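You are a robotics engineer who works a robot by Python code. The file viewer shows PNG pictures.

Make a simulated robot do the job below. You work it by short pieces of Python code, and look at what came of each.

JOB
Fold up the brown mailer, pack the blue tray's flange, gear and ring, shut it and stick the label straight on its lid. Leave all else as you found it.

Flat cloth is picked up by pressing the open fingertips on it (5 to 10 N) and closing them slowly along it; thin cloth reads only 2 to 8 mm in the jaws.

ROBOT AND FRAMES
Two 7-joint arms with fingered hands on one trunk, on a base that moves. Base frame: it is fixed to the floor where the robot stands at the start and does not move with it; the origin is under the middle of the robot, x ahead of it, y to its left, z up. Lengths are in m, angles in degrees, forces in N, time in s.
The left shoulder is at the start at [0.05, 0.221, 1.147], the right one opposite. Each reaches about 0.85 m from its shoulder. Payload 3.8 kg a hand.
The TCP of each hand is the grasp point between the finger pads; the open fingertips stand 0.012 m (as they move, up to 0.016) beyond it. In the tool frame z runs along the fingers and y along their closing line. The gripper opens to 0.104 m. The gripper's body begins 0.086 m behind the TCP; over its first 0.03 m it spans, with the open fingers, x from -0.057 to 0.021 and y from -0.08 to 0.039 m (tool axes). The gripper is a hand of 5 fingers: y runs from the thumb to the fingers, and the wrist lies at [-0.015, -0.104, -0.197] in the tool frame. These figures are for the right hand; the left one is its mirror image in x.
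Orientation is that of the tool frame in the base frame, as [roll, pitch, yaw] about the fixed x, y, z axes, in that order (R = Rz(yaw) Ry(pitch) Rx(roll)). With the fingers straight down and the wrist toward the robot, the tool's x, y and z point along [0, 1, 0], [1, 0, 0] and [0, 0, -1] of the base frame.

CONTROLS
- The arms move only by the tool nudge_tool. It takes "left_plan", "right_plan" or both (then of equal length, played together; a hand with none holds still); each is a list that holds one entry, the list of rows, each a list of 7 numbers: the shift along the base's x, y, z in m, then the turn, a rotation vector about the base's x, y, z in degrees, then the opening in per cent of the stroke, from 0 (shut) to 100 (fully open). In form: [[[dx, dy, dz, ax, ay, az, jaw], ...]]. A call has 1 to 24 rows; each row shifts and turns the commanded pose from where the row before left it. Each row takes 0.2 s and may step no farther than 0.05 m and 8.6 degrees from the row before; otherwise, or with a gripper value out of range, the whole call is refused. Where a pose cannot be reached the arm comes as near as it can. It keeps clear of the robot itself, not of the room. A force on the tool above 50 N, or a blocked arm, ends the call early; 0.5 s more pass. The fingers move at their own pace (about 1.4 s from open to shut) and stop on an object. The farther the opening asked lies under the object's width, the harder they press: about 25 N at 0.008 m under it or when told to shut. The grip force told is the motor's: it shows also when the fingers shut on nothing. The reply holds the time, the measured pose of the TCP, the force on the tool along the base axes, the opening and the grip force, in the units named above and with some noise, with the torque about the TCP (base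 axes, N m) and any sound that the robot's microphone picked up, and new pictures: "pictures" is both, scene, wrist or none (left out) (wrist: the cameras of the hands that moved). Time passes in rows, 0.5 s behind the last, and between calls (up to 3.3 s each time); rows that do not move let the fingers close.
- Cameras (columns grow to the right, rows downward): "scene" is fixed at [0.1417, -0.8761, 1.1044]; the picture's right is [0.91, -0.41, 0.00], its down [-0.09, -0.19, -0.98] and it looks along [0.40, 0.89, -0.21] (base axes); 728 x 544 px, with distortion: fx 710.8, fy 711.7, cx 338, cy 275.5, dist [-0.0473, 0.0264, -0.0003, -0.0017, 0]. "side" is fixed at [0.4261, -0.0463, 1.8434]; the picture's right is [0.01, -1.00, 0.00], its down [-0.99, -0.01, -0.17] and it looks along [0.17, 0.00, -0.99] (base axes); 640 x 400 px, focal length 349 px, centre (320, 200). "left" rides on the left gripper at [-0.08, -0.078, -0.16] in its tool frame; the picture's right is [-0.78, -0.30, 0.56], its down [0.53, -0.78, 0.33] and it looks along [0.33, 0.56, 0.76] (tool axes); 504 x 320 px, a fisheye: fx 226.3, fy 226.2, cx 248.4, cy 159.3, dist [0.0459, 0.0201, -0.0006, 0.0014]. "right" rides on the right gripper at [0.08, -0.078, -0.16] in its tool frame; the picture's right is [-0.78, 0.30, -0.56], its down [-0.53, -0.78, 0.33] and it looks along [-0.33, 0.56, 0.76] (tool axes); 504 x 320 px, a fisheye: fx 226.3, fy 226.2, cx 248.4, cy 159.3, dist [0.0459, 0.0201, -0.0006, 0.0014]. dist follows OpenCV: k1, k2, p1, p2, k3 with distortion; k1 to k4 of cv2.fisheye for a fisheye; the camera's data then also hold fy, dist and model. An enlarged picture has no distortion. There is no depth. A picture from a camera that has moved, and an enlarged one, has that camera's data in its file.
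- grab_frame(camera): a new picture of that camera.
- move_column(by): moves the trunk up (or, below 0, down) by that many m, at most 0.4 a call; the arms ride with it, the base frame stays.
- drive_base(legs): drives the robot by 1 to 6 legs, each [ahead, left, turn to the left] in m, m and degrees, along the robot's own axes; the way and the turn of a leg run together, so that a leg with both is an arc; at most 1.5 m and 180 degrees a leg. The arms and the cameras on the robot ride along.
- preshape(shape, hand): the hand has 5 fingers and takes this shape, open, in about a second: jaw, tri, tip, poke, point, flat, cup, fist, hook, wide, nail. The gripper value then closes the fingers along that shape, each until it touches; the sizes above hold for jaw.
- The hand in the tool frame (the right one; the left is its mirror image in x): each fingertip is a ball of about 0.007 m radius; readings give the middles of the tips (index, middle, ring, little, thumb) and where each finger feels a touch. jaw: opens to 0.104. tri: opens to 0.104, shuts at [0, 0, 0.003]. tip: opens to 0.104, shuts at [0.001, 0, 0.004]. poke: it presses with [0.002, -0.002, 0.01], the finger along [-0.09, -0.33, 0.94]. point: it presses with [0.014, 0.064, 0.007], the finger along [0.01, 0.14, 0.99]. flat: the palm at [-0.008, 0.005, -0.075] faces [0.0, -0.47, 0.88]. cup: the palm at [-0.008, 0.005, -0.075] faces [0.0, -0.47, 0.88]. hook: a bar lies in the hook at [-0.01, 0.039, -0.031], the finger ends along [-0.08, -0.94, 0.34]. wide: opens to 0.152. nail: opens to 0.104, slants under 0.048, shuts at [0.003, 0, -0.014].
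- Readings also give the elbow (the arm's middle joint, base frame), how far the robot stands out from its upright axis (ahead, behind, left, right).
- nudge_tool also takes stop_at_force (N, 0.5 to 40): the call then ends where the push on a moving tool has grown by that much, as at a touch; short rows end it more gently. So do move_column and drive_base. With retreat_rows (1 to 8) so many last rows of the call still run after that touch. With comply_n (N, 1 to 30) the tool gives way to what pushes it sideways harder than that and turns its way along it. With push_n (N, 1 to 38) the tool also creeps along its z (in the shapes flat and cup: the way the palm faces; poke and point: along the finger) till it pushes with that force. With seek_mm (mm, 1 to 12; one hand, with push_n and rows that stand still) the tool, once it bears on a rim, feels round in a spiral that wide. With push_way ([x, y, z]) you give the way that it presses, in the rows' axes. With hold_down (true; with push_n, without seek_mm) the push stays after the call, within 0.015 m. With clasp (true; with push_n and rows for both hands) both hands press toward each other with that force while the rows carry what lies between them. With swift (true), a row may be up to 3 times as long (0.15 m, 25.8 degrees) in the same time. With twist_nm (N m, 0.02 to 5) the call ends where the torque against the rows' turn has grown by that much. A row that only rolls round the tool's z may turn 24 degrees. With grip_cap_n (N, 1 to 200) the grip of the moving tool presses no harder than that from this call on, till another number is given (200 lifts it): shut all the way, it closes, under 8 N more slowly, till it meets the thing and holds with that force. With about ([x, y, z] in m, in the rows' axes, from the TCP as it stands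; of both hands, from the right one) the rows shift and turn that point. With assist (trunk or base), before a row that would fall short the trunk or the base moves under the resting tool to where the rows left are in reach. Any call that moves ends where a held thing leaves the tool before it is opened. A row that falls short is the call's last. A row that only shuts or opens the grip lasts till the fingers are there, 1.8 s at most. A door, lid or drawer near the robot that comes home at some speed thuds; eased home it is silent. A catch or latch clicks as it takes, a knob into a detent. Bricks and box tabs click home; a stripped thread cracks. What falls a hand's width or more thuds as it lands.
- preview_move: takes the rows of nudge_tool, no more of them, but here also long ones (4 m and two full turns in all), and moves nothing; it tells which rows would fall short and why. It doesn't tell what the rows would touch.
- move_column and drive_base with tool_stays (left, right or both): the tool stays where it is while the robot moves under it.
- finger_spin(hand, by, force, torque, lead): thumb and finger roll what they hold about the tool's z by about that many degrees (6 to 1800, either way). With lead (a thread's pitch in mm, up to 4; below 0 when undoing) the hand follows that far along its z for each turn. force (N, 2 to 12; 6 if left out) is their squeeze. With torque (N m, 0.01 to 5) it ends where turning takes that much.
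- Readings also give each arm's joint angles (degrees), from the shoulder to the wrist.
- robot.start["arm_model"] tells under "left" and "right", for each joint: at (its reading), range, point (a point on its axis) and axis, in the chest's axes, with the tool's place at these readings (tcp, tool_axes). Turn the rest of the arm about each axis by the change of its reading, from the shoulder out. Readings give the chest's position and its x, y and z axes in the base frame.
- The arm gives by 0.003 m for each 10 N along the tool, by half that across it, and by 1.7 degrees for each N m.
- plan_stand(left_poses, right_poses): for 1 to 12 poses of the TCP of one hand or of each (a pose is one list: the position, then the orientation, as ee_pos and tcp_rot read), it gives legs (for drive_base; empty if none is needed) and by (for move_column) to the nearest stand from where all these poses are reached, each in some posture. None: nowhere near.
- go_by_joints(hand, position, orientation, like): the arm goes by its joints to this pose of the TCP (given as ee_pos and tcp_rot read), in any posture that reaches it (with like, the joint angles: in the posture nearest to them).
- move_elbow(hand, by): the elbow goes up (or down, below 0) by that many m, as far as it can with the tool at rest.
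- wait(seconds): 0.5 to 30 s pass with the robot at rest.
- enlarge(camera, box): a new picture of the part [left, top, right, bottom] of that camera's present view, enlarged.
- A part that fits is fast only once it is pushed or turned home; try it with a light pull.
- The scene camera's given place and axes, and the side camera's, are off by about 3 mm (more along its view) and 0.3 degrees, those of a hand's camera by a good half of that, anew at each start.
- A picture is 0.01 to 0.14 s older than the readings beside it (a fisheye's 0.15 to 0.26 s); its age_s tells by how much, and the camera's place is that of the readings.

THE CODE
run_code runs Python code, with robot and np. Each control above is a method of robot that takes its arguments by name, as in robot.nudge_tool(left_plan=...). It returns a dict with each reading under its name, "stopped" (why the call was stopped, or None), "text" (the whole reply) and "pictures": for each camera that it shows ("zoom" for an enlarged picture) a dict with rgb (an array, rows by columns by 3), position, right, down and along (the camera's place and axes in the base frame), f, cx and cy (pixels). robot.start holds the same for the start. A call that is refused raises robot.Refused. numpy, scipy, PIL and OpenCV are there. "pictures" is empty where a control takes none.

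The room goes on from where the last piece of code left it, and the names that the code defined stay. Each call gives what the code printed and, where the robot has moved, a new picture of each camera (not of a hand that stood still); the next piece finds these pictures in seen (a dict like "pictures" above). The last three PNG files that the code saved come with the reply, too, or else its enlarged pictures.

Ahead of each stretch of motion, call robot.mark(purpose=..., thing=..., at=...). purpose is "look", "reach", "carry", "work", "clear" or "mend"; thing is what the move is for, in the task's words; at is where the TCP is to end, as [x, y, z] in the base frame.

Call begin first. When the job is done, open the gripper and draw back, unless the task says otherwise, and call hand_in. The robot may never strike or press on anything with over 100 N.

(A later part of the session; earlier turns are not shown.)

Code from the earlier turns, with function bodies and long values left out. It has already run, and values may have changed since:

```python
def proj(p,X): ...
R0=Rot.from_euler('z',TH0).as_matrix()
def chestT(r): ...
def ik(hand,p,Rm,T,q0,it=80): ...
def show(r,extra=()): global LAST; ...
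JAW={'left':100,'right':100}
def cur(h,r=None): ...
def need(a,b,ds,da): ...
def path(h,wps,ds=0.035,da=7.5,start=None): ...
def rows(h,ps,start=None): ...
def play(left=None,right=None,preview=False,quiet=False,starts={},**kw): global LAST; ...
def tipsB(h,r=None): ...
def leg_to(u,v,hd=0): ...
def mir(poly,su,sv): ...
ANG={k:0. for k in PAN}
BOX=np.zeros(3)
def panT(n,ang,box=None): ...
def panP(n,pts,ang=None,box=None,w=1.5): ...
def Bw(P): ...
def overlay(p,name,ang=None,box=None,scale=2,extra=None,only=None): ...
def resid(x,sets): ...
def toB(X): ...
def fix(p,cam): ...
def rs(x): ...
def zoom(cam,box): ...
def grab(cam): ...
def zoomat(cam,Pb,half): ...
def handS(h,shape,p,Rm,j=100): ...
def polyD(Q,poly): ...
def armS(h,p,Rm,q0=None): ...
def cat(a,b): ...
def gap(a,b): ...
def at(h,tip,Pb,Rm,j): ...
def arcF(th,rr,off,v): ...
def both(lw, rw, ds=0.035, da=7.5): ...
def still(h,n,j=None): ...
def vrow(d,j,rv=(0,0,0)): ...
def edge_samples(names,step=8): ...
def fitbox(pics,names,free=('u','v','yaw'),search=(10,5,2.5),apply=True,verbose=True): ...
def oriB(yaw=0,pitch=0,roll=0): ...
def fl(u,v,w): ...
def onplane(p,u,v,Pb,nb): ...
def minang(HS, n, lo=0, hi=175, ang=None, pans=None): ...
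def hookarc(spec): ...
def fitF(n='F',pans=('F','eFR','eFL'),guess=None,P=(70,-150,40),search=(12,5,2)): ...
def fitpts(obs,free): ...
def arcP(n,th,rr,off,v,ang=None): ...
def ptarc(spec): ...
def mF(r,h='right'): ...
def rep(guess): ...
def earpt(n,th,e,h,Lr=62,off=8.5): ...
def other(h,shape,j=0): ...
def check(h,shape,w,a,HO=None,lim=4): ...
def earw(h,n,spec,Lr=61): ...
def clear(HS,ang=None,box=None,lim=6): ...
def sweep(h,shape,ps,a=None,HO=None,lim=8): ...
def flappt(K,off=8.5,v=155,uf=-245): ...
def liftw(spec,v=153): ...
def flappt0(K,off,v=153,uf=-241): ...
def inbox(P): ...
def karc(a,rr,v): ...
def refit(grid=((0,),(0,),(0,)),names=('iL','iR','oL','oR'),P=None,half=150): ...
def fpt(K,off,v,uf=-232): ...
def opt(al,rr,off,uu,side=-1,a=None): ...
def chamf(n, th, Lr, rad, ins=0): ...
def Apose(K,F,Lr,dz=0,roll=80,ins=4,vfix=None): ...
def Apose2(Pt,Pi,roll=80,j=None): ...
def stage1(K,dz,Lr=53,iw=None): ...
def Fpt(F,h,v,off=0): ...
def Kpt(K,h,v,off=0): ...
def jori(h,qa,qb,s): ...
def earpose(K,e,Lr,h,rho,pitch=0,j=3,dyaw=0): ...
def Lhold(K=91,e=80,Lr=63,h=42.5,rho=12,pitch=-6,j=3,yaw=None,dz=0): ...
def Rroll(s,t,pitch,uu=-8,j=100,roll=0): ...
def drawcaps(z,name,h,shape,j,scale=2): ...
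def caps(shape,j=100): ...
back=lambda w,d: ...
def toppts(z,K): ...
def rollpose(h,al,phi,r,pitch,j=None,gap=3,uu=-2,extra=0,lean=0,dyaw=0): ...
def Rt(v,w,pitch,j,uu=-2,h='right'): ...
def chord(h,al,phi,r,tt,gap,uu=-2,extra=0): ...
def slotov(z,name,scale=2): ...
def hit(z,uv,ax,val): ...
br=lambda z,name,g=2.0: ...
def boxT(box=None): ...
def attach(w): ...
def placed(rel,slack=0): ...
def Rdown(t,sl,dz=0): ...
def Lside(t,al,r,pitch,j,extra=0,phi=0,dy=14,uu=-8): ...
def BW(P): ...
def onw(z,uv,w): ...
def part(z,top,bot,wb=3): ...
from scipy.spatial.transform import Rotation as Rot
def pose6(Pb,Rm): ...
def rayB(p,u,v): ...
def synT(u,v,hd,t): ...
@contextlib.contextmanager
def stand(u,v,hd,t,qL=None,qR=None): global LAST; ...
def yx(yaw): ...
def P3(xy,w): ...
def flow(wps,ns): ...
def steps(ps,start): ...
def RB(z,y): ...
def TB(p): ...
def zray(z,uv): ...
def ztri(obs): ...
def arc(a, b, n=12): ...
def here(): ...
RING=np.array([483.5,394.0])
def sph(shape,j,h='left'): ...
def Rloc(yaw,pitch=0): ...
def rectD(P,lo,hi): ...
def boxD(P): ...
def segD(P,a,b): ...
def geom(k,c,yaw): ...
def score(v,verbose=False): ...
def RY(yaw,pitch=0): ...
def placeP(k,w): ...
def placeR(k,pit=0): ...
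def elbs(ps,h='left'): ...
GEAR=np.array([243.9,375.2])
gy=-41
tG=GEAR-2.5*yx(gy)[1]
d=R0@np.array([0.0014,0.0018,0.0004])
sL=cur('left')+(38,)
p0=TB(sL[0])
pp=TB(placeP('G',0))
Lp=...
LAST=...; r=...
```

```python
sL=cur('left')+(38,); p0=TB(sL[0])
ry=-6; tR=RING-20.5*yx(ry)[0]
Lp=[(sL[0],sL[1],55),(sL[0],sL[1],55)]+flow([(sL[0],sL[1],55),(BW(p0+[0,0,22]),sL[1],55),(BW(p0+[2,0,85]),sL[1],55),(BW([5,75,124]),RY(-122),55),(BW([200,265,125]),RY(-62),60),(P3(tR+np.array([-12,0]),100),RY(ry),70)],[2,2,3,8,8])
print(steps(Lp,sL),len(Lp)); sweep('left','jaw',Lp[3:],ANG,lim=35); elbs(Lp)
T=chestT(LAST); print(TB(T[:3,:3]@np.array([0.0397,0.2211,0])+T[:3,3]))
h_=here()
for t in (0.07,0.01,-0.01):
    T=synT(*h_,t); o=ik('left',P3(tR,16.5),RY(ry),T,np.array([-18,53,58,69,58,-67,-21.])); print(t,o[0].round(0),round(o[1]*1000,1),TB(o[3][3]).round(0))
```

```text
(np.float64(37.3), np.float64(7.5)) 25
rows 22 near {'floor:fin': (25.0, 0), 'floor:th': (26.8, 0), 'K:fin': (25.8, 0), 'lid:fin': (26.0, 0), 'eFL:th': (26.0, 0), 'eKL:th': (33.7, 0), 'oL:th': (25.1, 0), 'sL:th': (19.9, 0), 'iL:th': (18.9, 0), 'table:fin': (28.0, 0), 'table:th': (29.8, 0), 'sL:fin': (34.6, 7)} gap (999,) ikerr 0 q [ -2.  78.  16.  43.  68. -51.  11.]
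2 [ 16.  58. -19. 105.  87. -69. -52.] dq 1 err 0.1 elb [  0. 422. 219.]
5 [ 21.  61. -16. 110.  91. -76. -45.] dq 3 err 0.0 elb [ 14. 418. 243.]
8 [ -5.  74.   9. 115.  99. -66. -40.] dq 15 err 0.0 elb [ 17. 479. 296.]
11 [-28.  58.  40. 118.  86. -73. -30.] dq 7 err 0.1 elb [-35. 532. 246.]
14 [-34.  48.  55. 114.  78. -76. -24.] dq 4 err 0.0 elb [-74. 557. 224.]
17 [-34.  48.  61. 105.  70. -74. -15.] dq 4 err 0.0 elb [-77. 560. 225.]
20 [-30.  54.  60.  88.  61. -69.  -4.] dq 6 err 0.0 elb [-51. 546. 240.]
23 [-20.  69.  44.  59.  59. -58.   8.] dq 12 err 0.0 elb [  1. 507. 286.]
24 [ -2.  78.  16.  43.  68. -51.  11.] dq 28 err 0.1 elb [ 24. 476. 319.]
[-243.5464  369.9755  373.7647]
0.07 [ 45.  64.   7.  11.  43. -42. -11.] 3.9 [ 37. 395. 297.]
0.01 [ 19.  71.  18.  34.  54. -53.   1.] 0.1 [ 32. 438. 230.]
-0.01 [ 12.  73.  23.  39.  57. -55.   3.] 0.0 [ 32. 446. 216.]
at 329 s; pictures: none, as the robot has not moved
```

```python
Lp=[(sL[0],sL[1],55),(sL[0],sL[1],55)]+flow([(sL[0],sL[1],55),(BW(p0+[0,0,22]),sL[1],55),(BW(p0+[2,0,85]),sL[1],55),(BW([5,75,124]),RY(-122),55),(BW([200,265,135]),RY(-62),70),(P3(tR+np.array([-32,0]),135),RY(ry),100)],[2,2,3,8,7])
print(steps(Lp,sL),len(Lp)); elbs(Lp[-24:])
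robot.mark(purpose="clear",thing="gear",at=[float(x) for x in Lp[5][0]])
r=play(left=Lp[:6],quiet=True)
robot.mark(purpose="reach",thing="ring",at=[float(x) for x in P3(tR,17)])
r=play(left=Lp[6:],starts={'left':Lp[5]},quiet=True)
if r['stopped'] is None:
    r=robot.preshape(shape='tip',hand='left'); LAST=r; JAW['left']=100
    r=robot.move_column(by=-0.08); LAST=r; show(r); print(TB(r['left_elbow']), r['left_fingertips'])
    pc=grab('left'); c=np.ravel(proj(pc,BW([*RING,19]))); z=zoom('left',[int(c[0]-55),int(c[1]-55),int(c[0]+55),int(c[1]+55)])
```

```text
(np.float64(40.2), np.float64(8.0)) 24
2 [ 16.  58. -19. 105.  87. -69. -52.] dq 1 err 0.1 elb [  0. 422. 219.]
5 [ 21.  61. -16. 110.  91. -76. -45.] dq 3 err 0.0 elb [ 14. 418. 243.]
8 [ -5.  74.   9. 115.  99. -66. -40.] dq 15 err 0.0 elb [ 17. 479. 296.]
11 [-28.  59.  41. 118.  86. -74. -29.] dq 7 err 0.1 elb [-34. 531. 247.]
14 [-33.  49.  55. 115.  78. -77. -23.] dq 4 err 0.0 elb [-72. 556. 225.]
17 [-33.  48.  62. 105.  69. -75. -13.] dq 4 err 0.0 elb [-75. 559. 225.]
20 [-30.  55.  61.  88.  59. -71.  -0.] dq 7 err 0.0 elb [-46. 545. 245.]
23 [-20.  74.  44.  56.  58. -60.  15.] dq 14 err 0.0 elb [ 10. 502. 308.]
t 338.2 stopped: None
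  left B [431.1 397.5  56.3] F [ 0.7 -1.  -0.5] w 0.0976 g 0.0 tip q [  5.  61.  52.  60.  36. -72.   3.]
     idx [489.1 391.5  54.5] thumb [372.6 403.1  53.8]
  right B [-541.1 -233.8  114.9] F [-0.3 -0.5 -0.6] w 0.031 g 0.1 jaw q [ 19.  76.  -2. 104. 113. -74. -15.]
     idx [-518.8 -237.5  114.5] thumb [-562.  -221.8  112. ]
[ 11.458  458.1041 171.    ] [[0.0, 0.0583, 0.002], [0.0093, -0.0041, -0.0469], [0.0251, -0.0084, -0.0559], [0.037, -0.0074, -0.0618], [-0.0005, -0.0587, 0.0023]]
at 338 s; pictures: scene, right, left, side, 657_zoom.png
```

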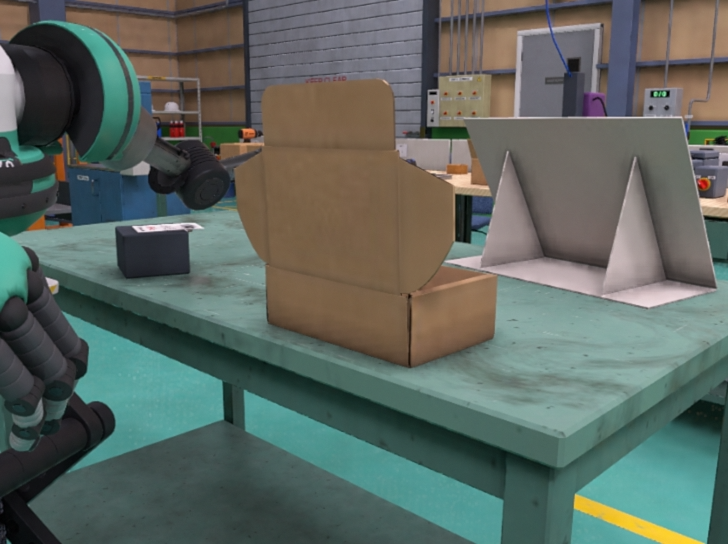

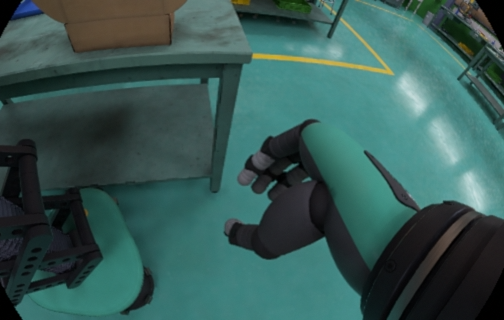

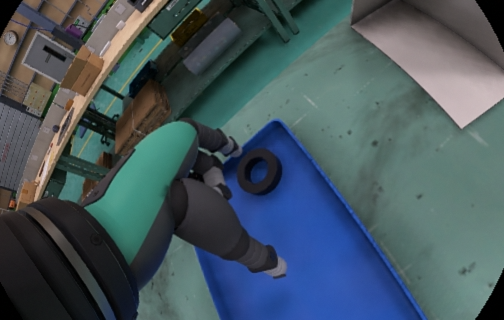

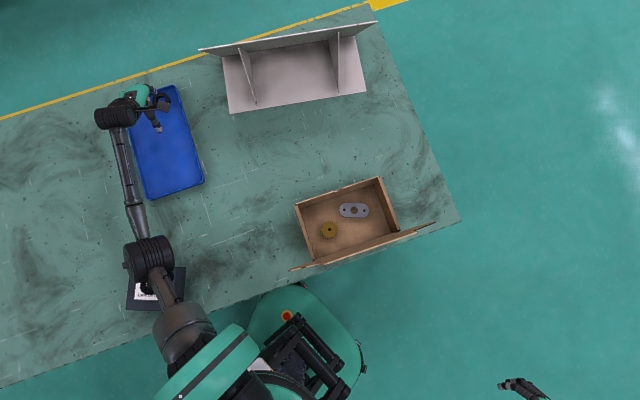

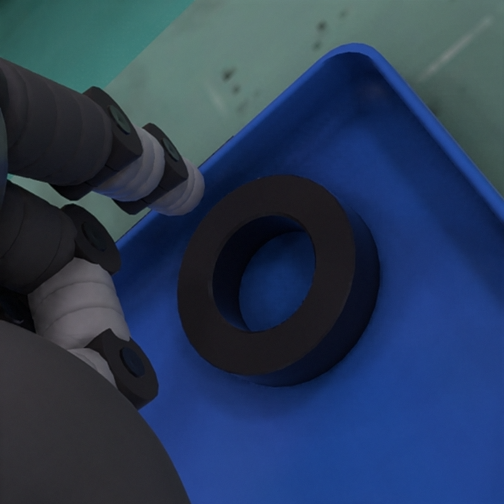

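```python
def circ(z,uvs,w):
    pts=np.array([onw(z,uv,w)[:2] for uv in uvs]); A_=np.c_[2*pts,np.ones(len(pts))]; s_=np.linalg.lstsq(A_,(pts**2).sum(1),rcond=None)[0]; return s_[:2].round(1),round(float(np.sqrt(s_[2]+s_[:2]@s_[:2])),1)
for w in (17,19,21):
    print(w,circ(z,[(178,295),(195,230),(280,175),(330,195),(356,255),(330,335),(250,376),(200,355)],w),circ(z,[(213,285),(235,232),(280,215),(315,255),(295,312),(250,332)],w))
T=chestT(LAST); print(TB(T[:3,:3]@np.array([0.0397,0.2211,0])+T[:3,3]))
sL=cur('left')+(100,)
Lp=flow([sL,(P3(tR+np.array([-8,0]),48),RY(ry),45),(P3(tR,38),RY(ry),24),(P3(tR,17),RY(ry),24)],[4,3,2]); elbs(Lp)
```

```text
17 (array([478.3, 395.6]), 26.1) (array([478.4, 395.3]), 15.1)
19 (array([477. , 394.8]), 25.9) (array([477. , 394.6]), 15.0)
21 (array([475.6, 394.1]), 25.6) (array([475.7, 393.9]), 14.8)
[-233.4406  349.248   290.8068]
2 [ 12.  66.  44.  50.  39. -67.   2.] dq 3 err 0.0 elb [ 25. 446. 191.]
5 [ 18.  68.  36.  42.  41. -63.  -0.] dq 2 err 0.0 elb [ 33. 436. 203.]
8 [ 20.  67.  34.  40.  41. -60.  -1.] dq 2 err 0.0 elb [ 32. 431. 197.]
at 338 s; pictures: none, as the robot has not moved
```

```python
RING=np.array([478.0,394.7]); tR=RING-20*yx(ry)[0]
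Lp=flow([sL,(P3(tR+np.array([-8,0]),48),RY(ry),45),(P3(tR,36),RY(ry),22)],[4,3])
r=play(left=Lp); print(r['left_fingertips'])
pc=grab('left'); c=np.ravel(proj(pc,BW([*RING,19]))); z=zoom('left',[int(c[0]-50),int(c[1]-50),int(c[0]+50),int(c[1]+50)])
```

```text
t 342.1 stopped: None
  left B [457.9 396.3  35.8] F [-0.4  0.   0.4] w 0.0235 g 0.0 tip q [ 16.  67.  38.  44.  40. -64.   0.]
     idx [475.1 395.   32.6] thumb [439.1 397.8  32.9]
  right B [-540.7 -234.4  112.6] F [0.  0.4 0.2] w 0.031 g 0.0 jaw q [ 19.  76.  -2. 104. 113. -74. -15.]
     idx [-518.4 -238.1  112.2] thumb [-561.6 -222.3  109.7]
  * left joints allow a turn about the tool's z of [20.0, -50.0]
[[0.0005, 0.0173, 0.0031], [0.0093, -0.0041, -0.0469], [0.0254, -0.0065, -0.0547], [0.037, -0.0074, -0.0618], [-0.0005, -0.0188, 0.003]]
at 342 s; pictures: scene, left, side, 661_zoom.png
```

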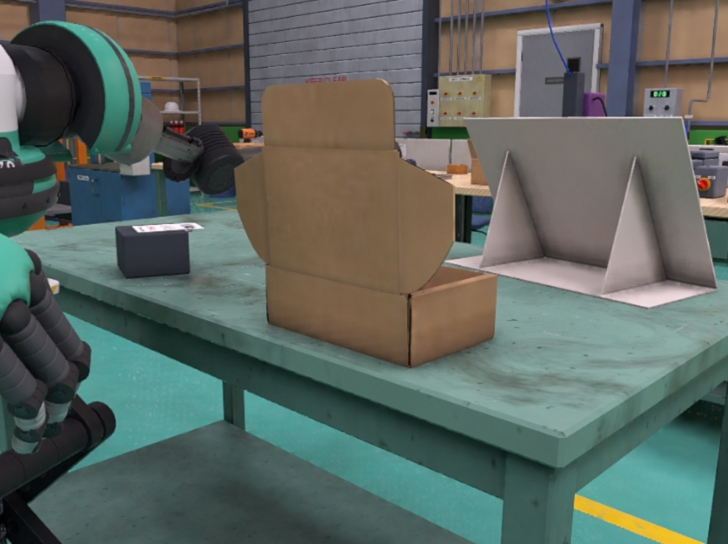

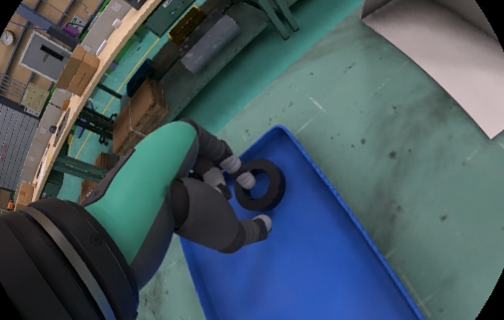

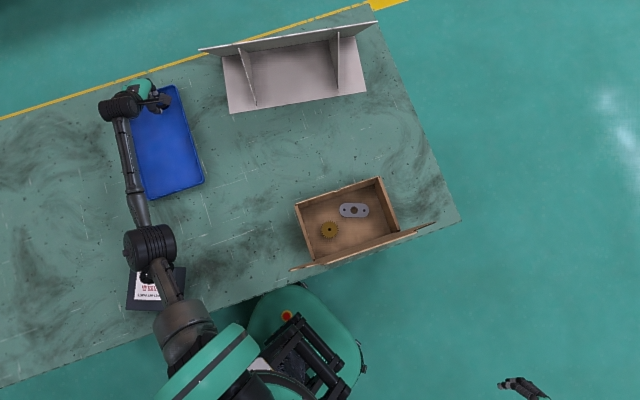

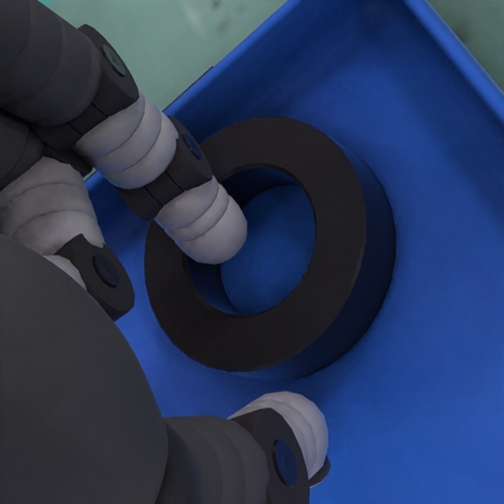

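```python
print(circ(z,[(145,270),(270,117),(330,140),(366,220),(335,320),(240,371),(170,340)],19),circ(z,[(265,165),(305,187),(315,230),(295,288),(240,316),(195,290)],19))
print('tip px',np.ravel(proj(z,BW([475.1,395,32.6]))), np.ravel(proj(z,BW([439.1,397.8,32.9]))))
r=robot.nudge_tool(left_plan=[[[0,0,-0.005,0,0,0,22]]*5],stop_at_force=2.0); LAST=r; show(r)
```

```text
(array([479.9, 394.7]), 25.9) (array([480.3, 394.7]), 15.5)
tip px [219.0072 243.5926] [287.4466 420.66  ]
t 343.6 stopped: stopped in row 5 (left hand): the force on the tool changed by as much as was asked; the commanded pose now lies on the row's line, as far along as the tool got
  left B [457.2 396.8  18.5] F [-1.1  0.2  0.8] w 0.0197 g 0.1 tip q [ 17.  66.  37.  42.  40. -62.  -0.]
     idx [474.1 394.9  14.7] thumb [438.5 398.3  15.6]
  right B [-541.  -234.4  112.4] F [0.4 0.1 0.5] w 0.031 g 0.1 jaw q [ 19.  76.  -2. 104. 113. -74. -15.]
     idx [-518.7 -238.1  112. ] thumb [-561.9 -222.4  109.5]
  * left_touch [[-0.0031, 0.0202, 0.0132], None, None, None, None]
  * left joints allow a turn about the tool's z of [20.0, -50.0]
  * stopped in row 5 (left hand) the force on the tool changed by as much as was asked; the commanded pose now lies on the row's line, as far along as the tool got
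at 344 s; pictures: scene, left, side
```

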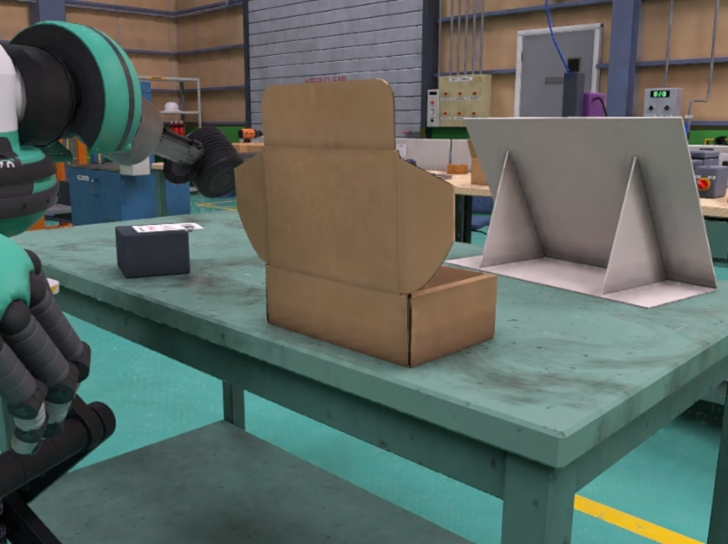

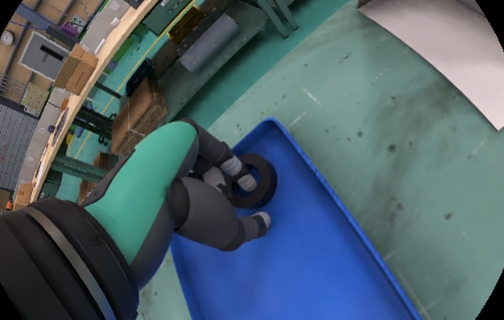

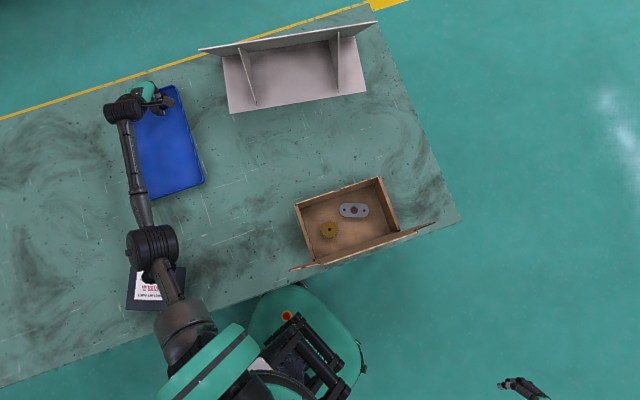

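```python
d=R0@np.array([0.002,0,0.0006])
r=robot.nudge_tool(left_plan=[[[*map(float,d),0,0,0,12],[0,0,0,0,0,0,0],[0,0,0,0,0,0,0]]],grip_cap_n=18); LAST=r; JAW['left']=0; show(r); print(r['left_fingertips'])
pc=grab('left'); c=np.ravel(proj(pc,BW([*RING,19]))); z=zoom('left',[int(c[0]-50),int(c[1]-50),int(c[0]+50),int(c[1]+50)])
```

```text
t 344.9 stopped: None
  left B [460.2 398.2  18.5] F [-0.3  0.3 -0.9] w 0.0089 g 18.4 tip q [ 18.  66.  36.  41.  40. -62.  -1.]
     idx [468.1 396.2  15.5] thumb [450.3 400.6  16.9]
  right B [-540.7 -234.4  112.5] F [-0.   0.9 -0.2] w 0.031 g 0.1 jaw q [ 19.  76.  -2. 104. 113. -74. -15.]
     idx [-518.4 -238.1  112.1] thumb [-561.6 -222.3  109.6]
  * left_mean force [0.01, 0.12, -0.29]
  * left_touch [[-0.0006, 0.0048, 0.003], None, None, None, [-0.0001, -0.0042, 0.0022]]
  * right_mean force [-0.19, 0.04, 0.3]
  * left joints allow a turn about the tool's z of [20.0, -50.0]
[[-0.0011, 0.0081, 0.0029], [0.0092, -0.0044, -0.0573], [0.0245, -0.0063, -0.0638], [0.0356, -0.007, -0.0696], [0.0014, -0.0101, 0.0017]]
at 345 s; pictures: scene, left, side, 667_zoom.png
```

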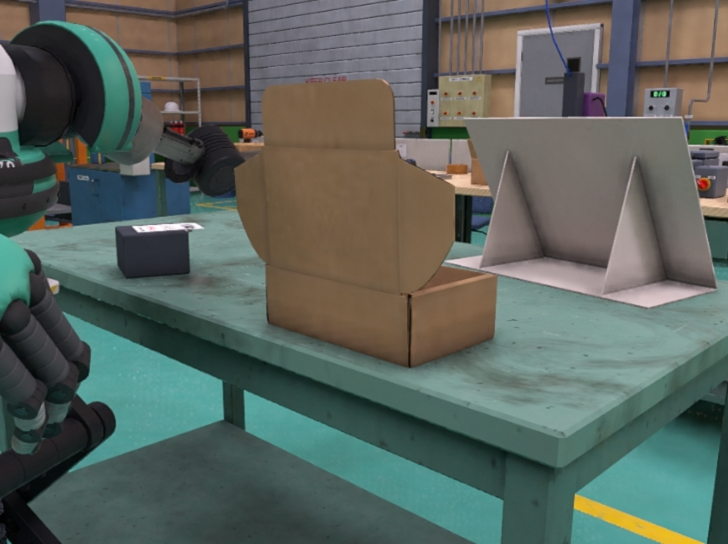

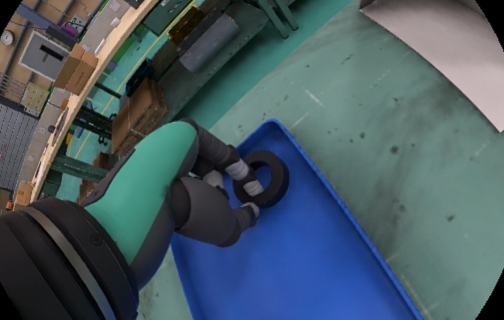

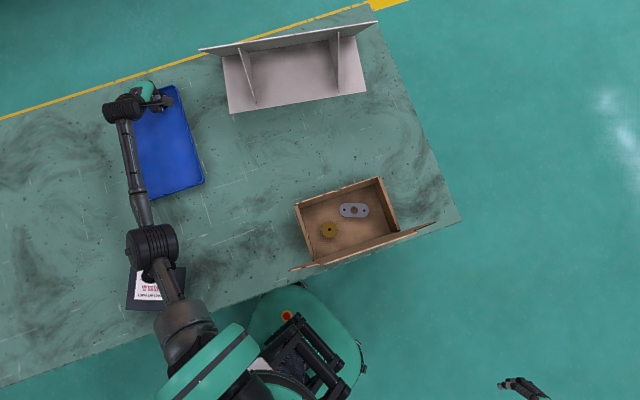

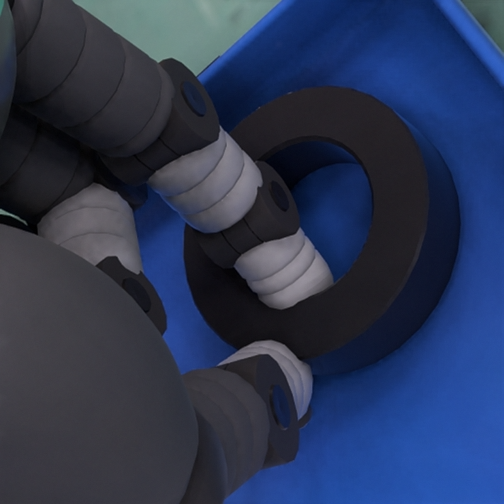

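```python
sL=cur('left')+(0,); p0=TB(sL[0])
robot.mark(purpose="carry",thing="ring",at=[float(x) for x in placeP('R',17)])
Lp=flow([sL,(BW(p0+[-1,0,14]),sL[1],0),(BW(p0+[-40,-6,42]),RY(-10),0)],[2,3])
r=play(left=Lp)
if r['left_grip_width']>0.006:
    r=robot.move_column(by=0.08); LAST=r; show(r); print(TB(r['left_elbow']))
pc=grab('left'); z=zoom('left',[205,135,305,235])
```

```text
t 346.4 stopped: None
  left B [422.1 392.   59. ] F [ 0.8  0.8 -1.9] w 0.0085 g 18.2 tip q [  4.  60.  54.  63.  37. -73.   1.]
     idx [431.6 389.7  56.2] thumb [412.6 389.2  56.6]
  right B [-540.8 -234.3  112.6] F [ 0.2  1.  -0.6] w 0.031 g 0.0 jaw q [ 19.  76.  -2. 104. 113. -74. -15.]
     idx [-518.5 -238.   112.2] thumb [-561.7 -222.3  109.7]
  * left_touch [[-0.0024, 0.0065, 0.0031], None, None, None, [-0.0032, -0.0038, 0.0023]]
  * left joints allow a turn about the tool's z of [40.0, -80.0]
t 347.9 stopped: None
  left B [420.4 390.8 140.9] F [-0.3 -0.  -0.6] w 0.0093 g 18.0 tip q [ 14.  57.  50.  60.  27. -75.  -3.]
     idx [429.3 388.1 138.6] thumb [411.2 391.7 139. ]
  right B [-541.5 -234.7  192. ] F [-0.6  0.8 -0.1] w 0.031 g 0.0 jaw q [ 24.  61.  -2.  99. 100. -85. -13.]
     idx [-519.2 -238.3  191.5] thumb [-562.4 -222.7  189.2]
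  * left_touch [[-0.001, 0.0049, 0.0025], None, None, None, [-0.0011, -0.0032, 0.0027]]
[  9.4547 447.8164 240.9   ]
at 348 s; pictures: scene, right, left, side, 672_zoom.png
```

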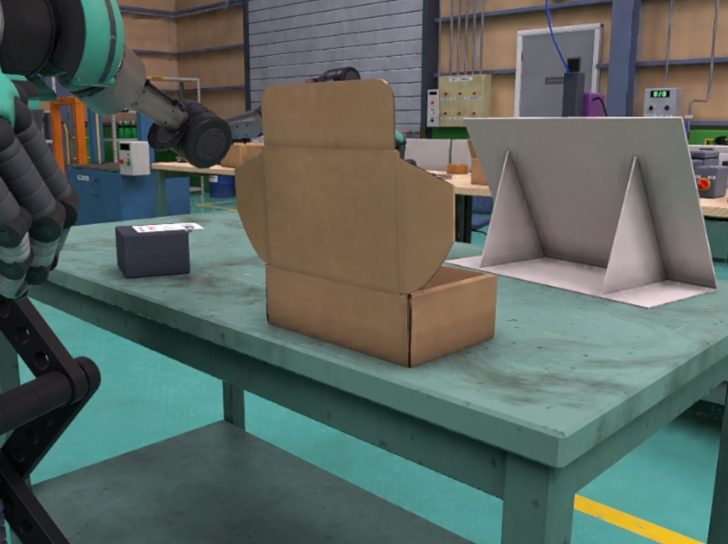

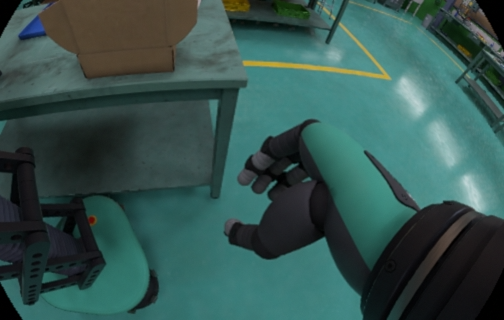

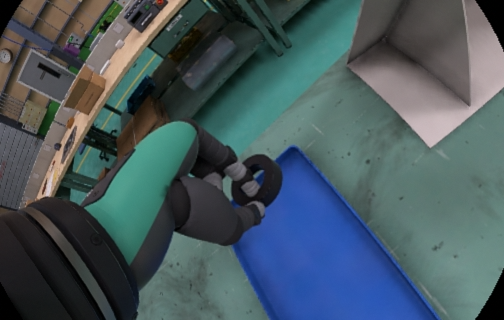

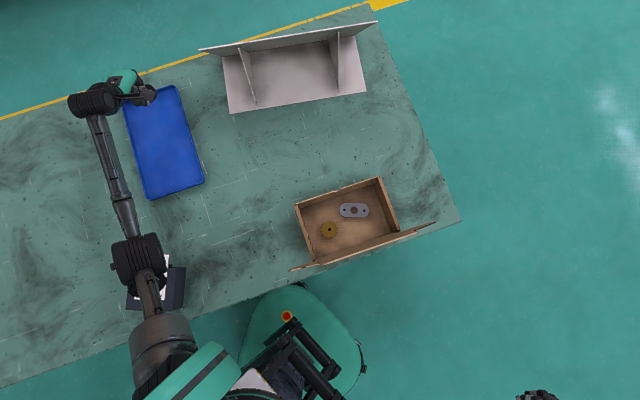

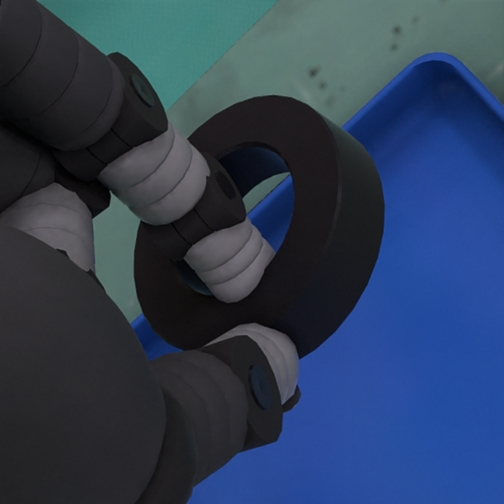

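```python
from scipy.optimize import least_squares
def ringfit(z,outer,inner,x0=(0,20.5,0,0,0)):
    p,Rm=cur('left')
    o=Rm.T@(np.array(z['position'])-p)*1000
    def rays(uvs): 
        D=np.array([np.array(z['along'])+np.array(z['right'])*(u-z['cx'])/z['f']+np.array(z['down'])*(v-z['cy'])/z['f'] for u,v in uvs]); return D@Rm
    Do,Di=rays(outer),rays(inner)
    def res(x):
        c=x[:3]; n=Rot.from_euler('xy',x[3:],degrees=True).apply([0,0,1]); out=[]
        for D,rr in ((Do,25.9),(Di,15.1)):
            t=((c-o)@n)/(D@n); X=o+D*t[:,None]; out+=list(np.linalg.norm(X-c,axis=1)-rr)
        return out
    s=least_squares(res,x0); return s.x.round(1),np.round(np.abs(s.fun).max(),2)
print(ringfit(z,[(135,262),(140,305),(165,343),(215,115),(270,96),(315,113),(335,170),(326,240),(295,305)],[(238,146),(270,146),(291,175),(293,215),(277,255),(182,280)]))
zs=zoom('side',[280,165,445,280])
```

```text
(array([-4.1, 21.2,  4.1, 10.1, -6.8]), np.float64(0.89))
at 348 s; pictures: 674_zoom.png
```

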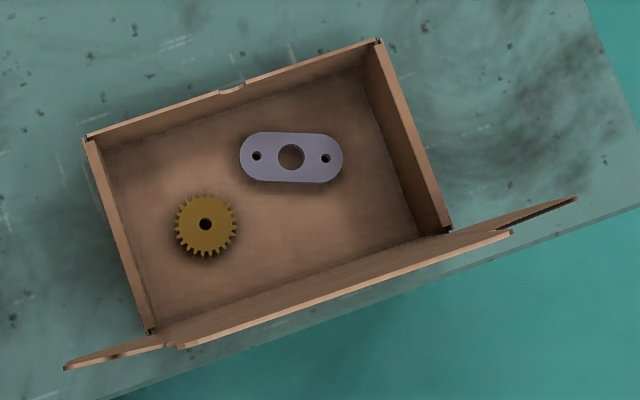

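```python
print('flange',[np.round(inbox(onw(zs,uv,17)),1) for uv in [(291,157),(257,156),(325,158)]],'gear',np.round(inbox(onw(zs,(206,224),17)),1))
yawR=-128; cR=np.array([-38,-33]); y_,x_=yx(yawR); tcpR=cR-21*y_+4*x_; print(tcpR)
def pR(w): return BW(fl(tcpR[0],tcpR[1],w))
RR_=RY(yawR+BOX[2],-3)
sL=cur('left')+(0,); pp=TB(pR(0))
Lp=flow([sL,(BW([200,215,138]),RY(-68),0),(BW([pp[0]+20,pp[1]+26,126]),RR_,0),(pR(92),RR_,0),(pR(30),RR_,0)],[9,9,2,3])
print(steps(Lp,sL),len(Lp)); sweep('left','tip',[(p[0],p[1],22) for p in Lp],ANG,lim=28); elbs(Lp)
```

```text
flange [array([[ 19.3, -33. ,  17. ]]), array([[29.1, -7.2, 17. ]]), array([[  9.5, -58.8,  17. ]])] gear [[-9.5 50.4 17. ]]
[-21.9191 -18.9144]
(np.float64(41.6), np.float64(6.5)) 23
rows 23 near {'disp:elbow': (2.9, 10), 'label:elbow': (12.0, 9), 'floor:idx': (18.1, 22), 'floor:th': (16.4, 22), 'lid:cam': (27.8, 22), 'lid:idx': (27.9, 22), 'fL:cam': (27.3, 22), 'table:idx': (21.1, 22), 'table:th': (19.4, 22)} gap (999,) ikerr 0 q [ 20.  25.  -3.  97.  59. -86. -51.]
2 [  6.  46.  56.  81.  36. -85. -15.] dq 6 err 0.0 elb [-28. 450. 193.]
5 [  3.  40.  55.  96.  45. -92. -23.] dq 4 err 0.0 elb [-53. 449. 166.]
8 [  2.  36.  49. 106.  53. -97. -29.] dq 3 err 0.0 elb [-68. 442. 151.]
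11 [  5.  33.  37. 113.  59. -99. -31.] dq 5 err 0.0 elb [-74. 423. 142.]
14 [ 13.  32.  18. 113.  62. -98. -34.] dq 6 err 0.0 elb [-67. 382. 142.]
17 [ 25.  29.   2. 104.  65. -98. -44.] dq 4 err 0.0 elb [-60. 327. 150.]
20 [ 23.  26.  -3. 100.  60. -91. -47.] dq 2 err 0.0 elb [-79. 323. 137.]
22 [ 20.  25.  -3.  97.  59. -86. -51.] dq 2 err 0.0 elb [-89. 332. 129.]
at 348 s; pictures: none, as the robot has not moved
```

```python
r=robot.move_elbow(hand='left',by=0.04); LAST=r; show(r); print(TB(r['left_elbow']))
sL=cur('left')+(0,)
Lp=flow([sL,(BW([200,215,138]),RY(-68),0),(BW([pp[0]+20,pp[1]+26,126]),RR_,0),(pR(92),RR_,0),(pR(30),RR_,0)],[9,9,2,3])
print(steps(Lp,sL),len(Lp)); sweep('left','tip',[(p[0],p[1],22) for p in Lp],ANG,lim=45); elbs(Lp)
```

```text
t 348.9 stopped: None
  left B [420.3 392.6 142. ] F [-0.3  0.3 -2. ] w 0.0096 g 17.6 tip q [ -8.  66.  47.  60.  47. -68.   7.]
     idx [428.9 388.6 139.8] thumb [411.1 393.5 140.1]
  right B [-540.8 -234.3  193.6] F [ 1.  -0.6 -0.3] w 0.031 g 0.1 jaw q [ 24.  62.  -2.  99. 100. -85. -13.]
     idx [-518.5 -238.   193.1] thumb [-561.8 -222.4  190.8]
  * left_touch [[-0.0016, 0.0057, 0.0027], None, None, None, [-0.001, -0.0044, 0.0016]]
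[  4.3012 491.1772 279.4   ]
(np.float64(41.6), np.float64(6.5)) 23
rows 23 near {'lid:palm': (28.3, 22), 'lid:idx': (27.9, 22), 'tuck:cam': (29.6, 21), 'K:idx': (28.7, 22), 'lid:cam': (27.8, 22), 'lid:mid': (37.1, 21), 'fL:cam': (27.3, 22), 'K:mid': (35.9, 22), 'floor:idx': (18.1, 22), 'floor:th': (16.4, 22), 'table:idx': (21.1, 22), 'table:th': (19.4, 22), 'floor:mid': (44.8, 22), 'K:palm': (37.5, 22), 'sR:lit': (45.0, 22), 'iR:lit': (43.5, 22)} gap (999,) ikerr 0 q [ 25.  44. -22.  97.  76. -70. -44.]
2 [-15.  56.  56.  81.  52. -75.  -4.] dq 6 err 0.0 elb [-29. 512. 234.]
5 [-18.  50.  55.  96.  61. -79. -13.] dq 4 err 0.0 elb [-49. 519. 213.]
8 [-18.  49.  49. 105.  68. -81. -20.] dq 3 err 0.0 elb [-54. 517. 206.]
11 [-13.  52.  36. 112.  75. -80. -23.] dq 6 err 0.0 elb [-39. 501. 210.]
14 [  4.  59.   9. 113.  81. -74. -26.] dq 11 err 0.0 elb [ -3. 455. 230.]
17 [ 29.  51. -15. 104.  83. -79. -38.] dq 6 err 0.0 elb [  3. 375. 217.]
20 [ 28.  46. -21. 100.  77. -74. -40.] dq 2 err 0.0 elb [-13. 359. 196.]
22 [ 25.  44. -22.  97.  76. -70. -44.] dq 2 err 0.0 elb [-22. 363. 184.]
at 349 s; pictures: scene, side
```

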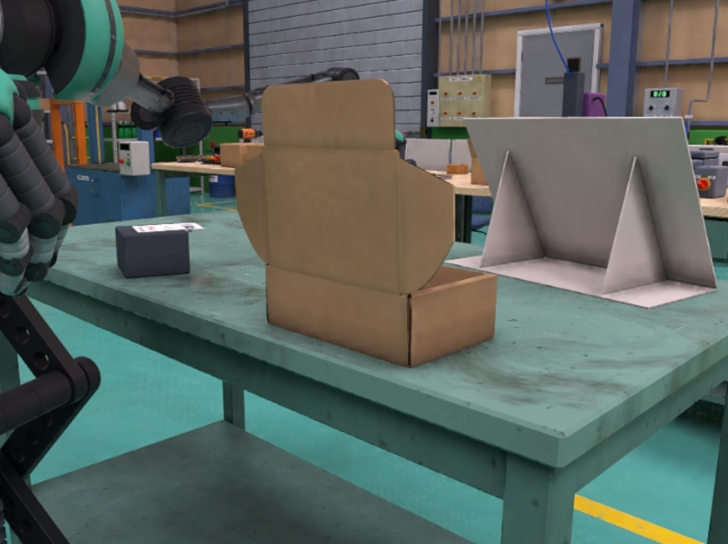

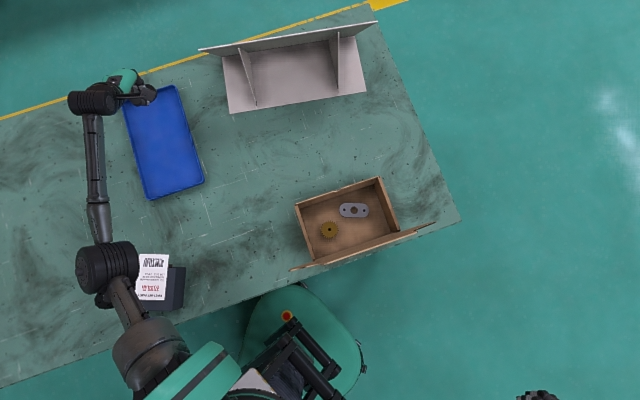

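```python
robot.mark(purpose="carry",thing="ring",at=[float(x) for x in pR(17)])
r=play(left=Lp); print(TB(r['left_elbow']))
z=zoom('left',[205,135,305,235])
```

```text
t 350.9 stopped: stopped in row 8 (left hand): the held thing left the tool; the commanded pose is now the measured one
  left B [267.8 273.1 138.2] F [-0.3  0.4 -0.6] w 0.0002 g 8.2 tip q [-19.  50.  55.  97.  61. -79. -13.]
     idx [272.1 266.4 134.4] thumb [263.3 277.6 135.2]
  right B [-540.5 -234.1  193.6] F [-0.8  0.4 -0.3] w 0.031 g 0.0 jaw q [ 24.  62.  -2.  99. 100. -85. -13.]
     idx [-518.1 -237.8  193.1] thumb [-561.4 -222.2  190.8]
  * left joints allow a turn about the tool's z of [100.0, -120.0]
  * heard thud
  * stopped in row 8 (left hand) the held thing left the tool; the commanded pose is now the measured one
[-48.72   520.1276 212.2   ]
at 351 s; pictures: scene, left, side, 678_zoom.png
```

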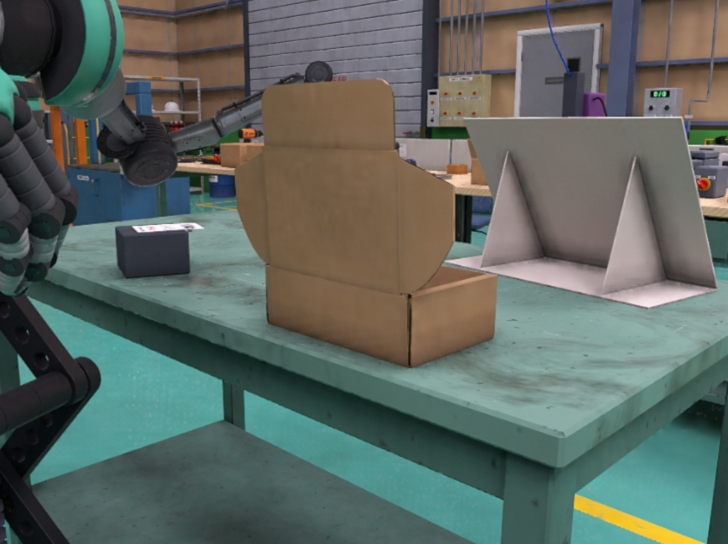

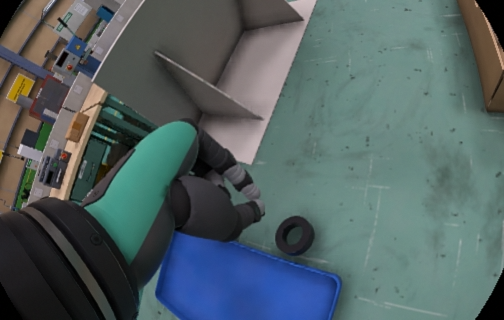

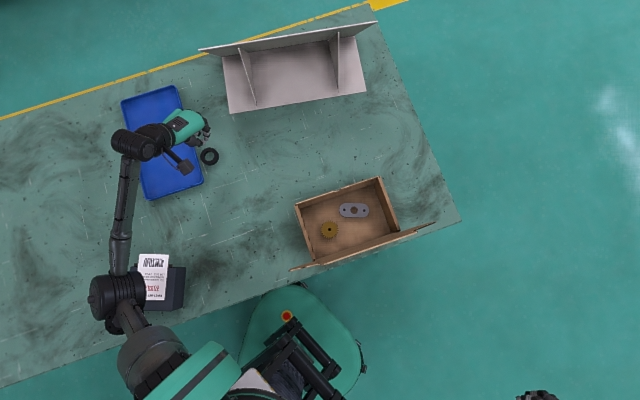

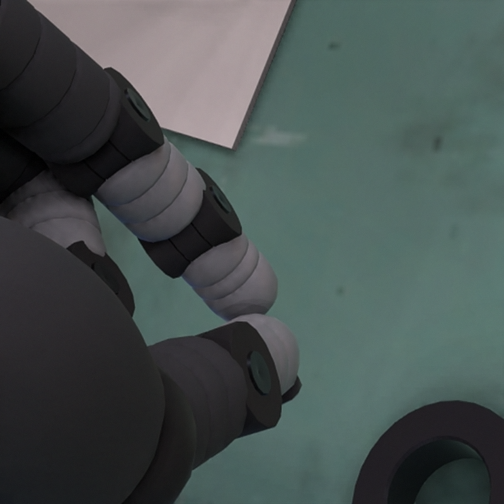

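```python
z=zoom('left',[255,195,345,290]); zs2=zoom('side',[110,75,240,210])
```

```text
at 351 s; pictures: 680_zoom.png, 681_zoom.png
```

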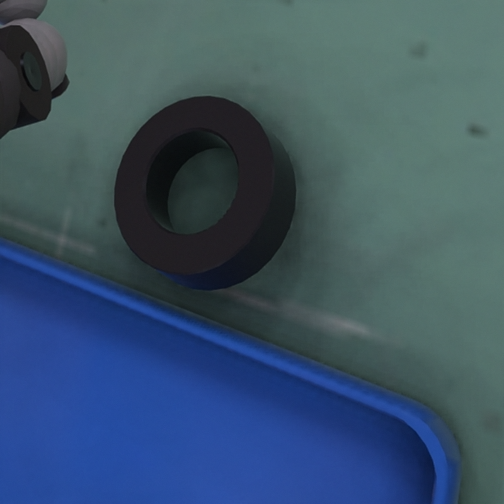

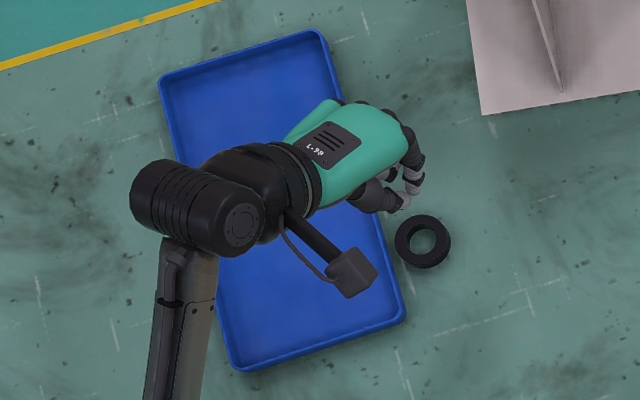

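```python
for w in (13,15): print(w,circ(z,[(114,195),(135,135),(205,96),(255,120),(274,175),(250,245),(188,275),(135,252)],w),circ(z,[(146,190),(165,145),(200,128),(238,170),(220,220),(185,235)],w))
print('side',onw(zs2,(421,239),14))
print('tray outer edge',[onw(z,uv,26)[:2].round(1).tolist() for uv in [(5,243),(200,321),(400,398)]])
print('tray corners',[onw(zs2,uv,20)[:2].round(0).tolist() for uv in [(156,77),(320,28),(408,317),(236,374)]])
RING2=circ(z,[(114,195),(135,135),(205,96),(255,120),(274,175),(250,245),(188,275),(135,252)],14.5)[0]
for yaw in (-10,-20,-25,-30,-35,-40,-50):
    tcp=RING2-2.5*yx(yaw)[1]; P,rr=sph('jaw',60); P=np.array([*tcp,14.5])+P@(R0.T@RY(yaw)).T
    print(yaw,(rectD(P,(192,324,0),(517,500,27))-rr).min().round(1))
```

```text
13 (array([278.3, 297.3]), 25.3) (array([278.4, 296.7]), 14.6)
15 (array([277.4, 297.2]), 25.1) (array([277.5, 296.6]), 14.4)
side [271.727  295.4151  14.    ]
tray outer edge [[327.0, 331.6], [261.4, 329.7], [210.1, 327.5]]
tray corners [[513.0, 506.0], [515.0, 336.0], [197.0, 325.0], [193.0, 496.0]]
-10 -4.8
-20 -4.4
-25 -0.8
-30 1.7
-35 -0.9
-40 -3.2
-50 -7.7
at 351 s; pictures: none, as the robot has not moved
```

```python
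ry=-28; RING2=np.array([277.5,296.8]); tR=RING2-2.5*yx(ry)[1]
robot.mark(purpose="mend",thing="ring",at=[float(x) for x in P3(tR,15)])
r=robot.preshape(shape='jaw',hand='left'); LAST=r; JAW['left']=100
sL=cur('left')+(100,)
Lp=flow([sL,(P3(tR,62),RY(ry),62),(P3(tR,44),RY(ry),59)],[4,1]); print(steps(Lp,sL)); elbs(Lp+[(P3(tR,15),RY(ry),59)])
r=play(left=Lp); print(TB(r['left_elbow']))
pc=grab('left'); c=np.ravel(proj(pc,BW([*RING2,15]))); z=zoom('left',[int(c[0]-55),int(c[1]-55),int(c[0]+55),int(c[1]+55)])
```

```text
(np.float64(22.2), np.float64(5.4))
2 [-20.  43.  51.  99.  48. -72.   1.] dq 5 err 0.0 elb [-77. 524. 188.]
5 [-19.  39.  45.  95.  41. -64.   6.] dq 4 err 0.0 elb [-93. 518. 171.]
t 353.4 stopped: None
  left B [276.9 294.8  43.6] F [ 0.1 -0.3  0. ] w 0.0634 g 4.0 jaw q [-19.  40.  48.  97.  42. -68.   6.]
     idx [308.6 271.5  39.4] thumb [243.1 313.   41. ]
  right B [-540.8 -234.5  193.3] F [0.  0.1 0.3] w 0.031 g 0.1 jaw q [ 24.  62.  -2.  99. 100. -85. -13.]
     idx [-518.5 -238.1  192.8] thumb [-561.7 -222.5  190.5]
  * left joints allow a turn about the tool's z of [100.0, -160.0]
[-91.7296 520.5414 172.4   ]
at 353 s; pictures: scene, left, side, 685_zoom.png
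```

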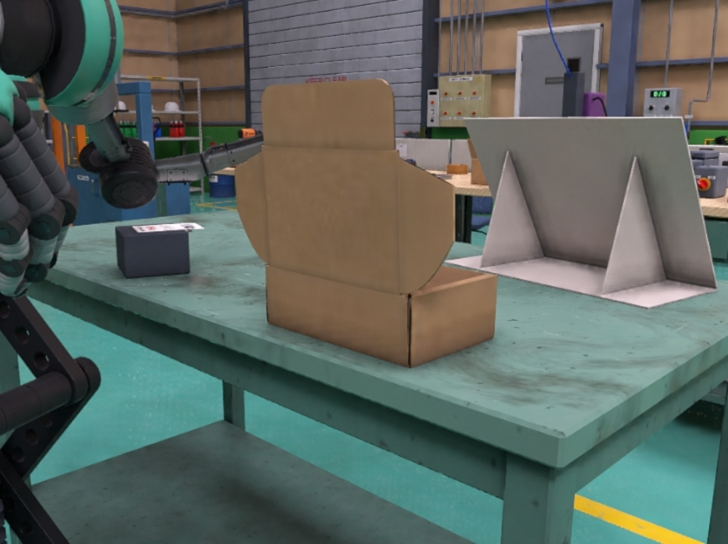

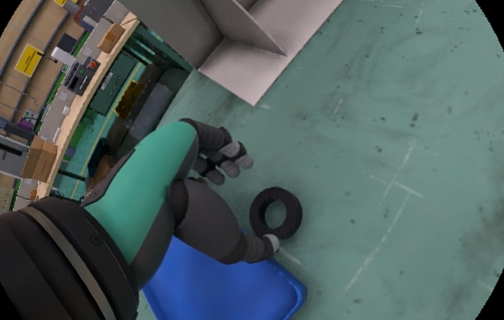

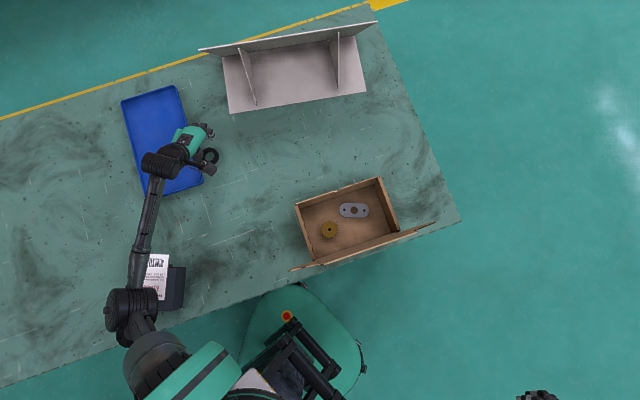

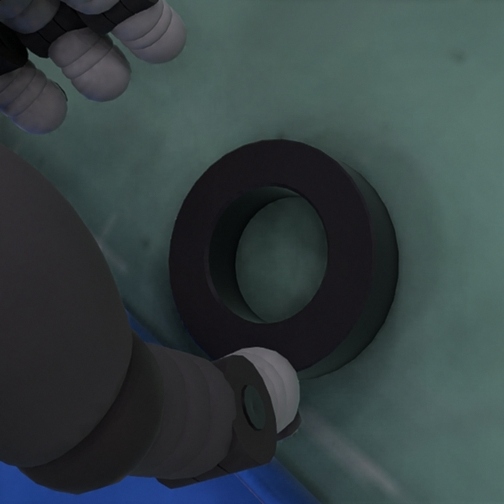

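```python
co=circ(z,[(169,265),(195,183),(283,139),(345,170),(372,250),(350,330),(305,370),(185,325)],15.5); ci=circ(z,[(208,262),(225,210),(275,185),(328,245),(305,305),(262,323)],15.5); print(co,ci)
RING2=(co[0]+ci[0])/2; tR=RING2-2.5*yx(ry)[1]
sL=cur('left')+(59,)
r=play(left=flow([sL,(P3(tR,32),RY(ry),59),(P3(tR,21),RY(ry),59)],[1,1]),quiet=True)
r=robot.nudge_tool(left_plan=[[[0,0,-0.003,0,0,0,59]]*4],stop_at_force=2.0); LAST=r; show(r)
```

```text
(array([270.6, 297.2]), 25.5) (array([270.5, 296.9]), 14.9)
t 355.7 stopped: stopped in row 4 (left hand): the force on the tool changed by as much as was asked; the commanded pose now lies on the row's line, as far along as the tool got
  left B [269.9 293.9  14.3] F [-0.1  0.3  1.6] w 0.0617 g 0.0 jaw q [-19.  37.  46.  96.  40. -65.   5.]
     idx [300.6 271.2  10.8] thumb [235.6 312.2  10.8]
  right B [-541.  -234.5  193.2] F [-0.6  0.2 -0.6] w 0.031 g 0.1 jaw q [ 24.  62.  -2.  99. 100. -85. -13.]
     idx [-518.7 -238.1  192.7] thumb [-561.9 -222.5  190.4]
  * left_touch [None, [0.0088, 0.0365, 0.0121], None, None, None]
  * left joints allow a turn about the tool's z of [100.0, -160.0]
  * stopped in row 4 (left hand) the force on the tool changed by as much as was asked; the commanded pose now lies on the row's line, as far along as the tool got
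at 356 s; pictures: scene, left, side
```

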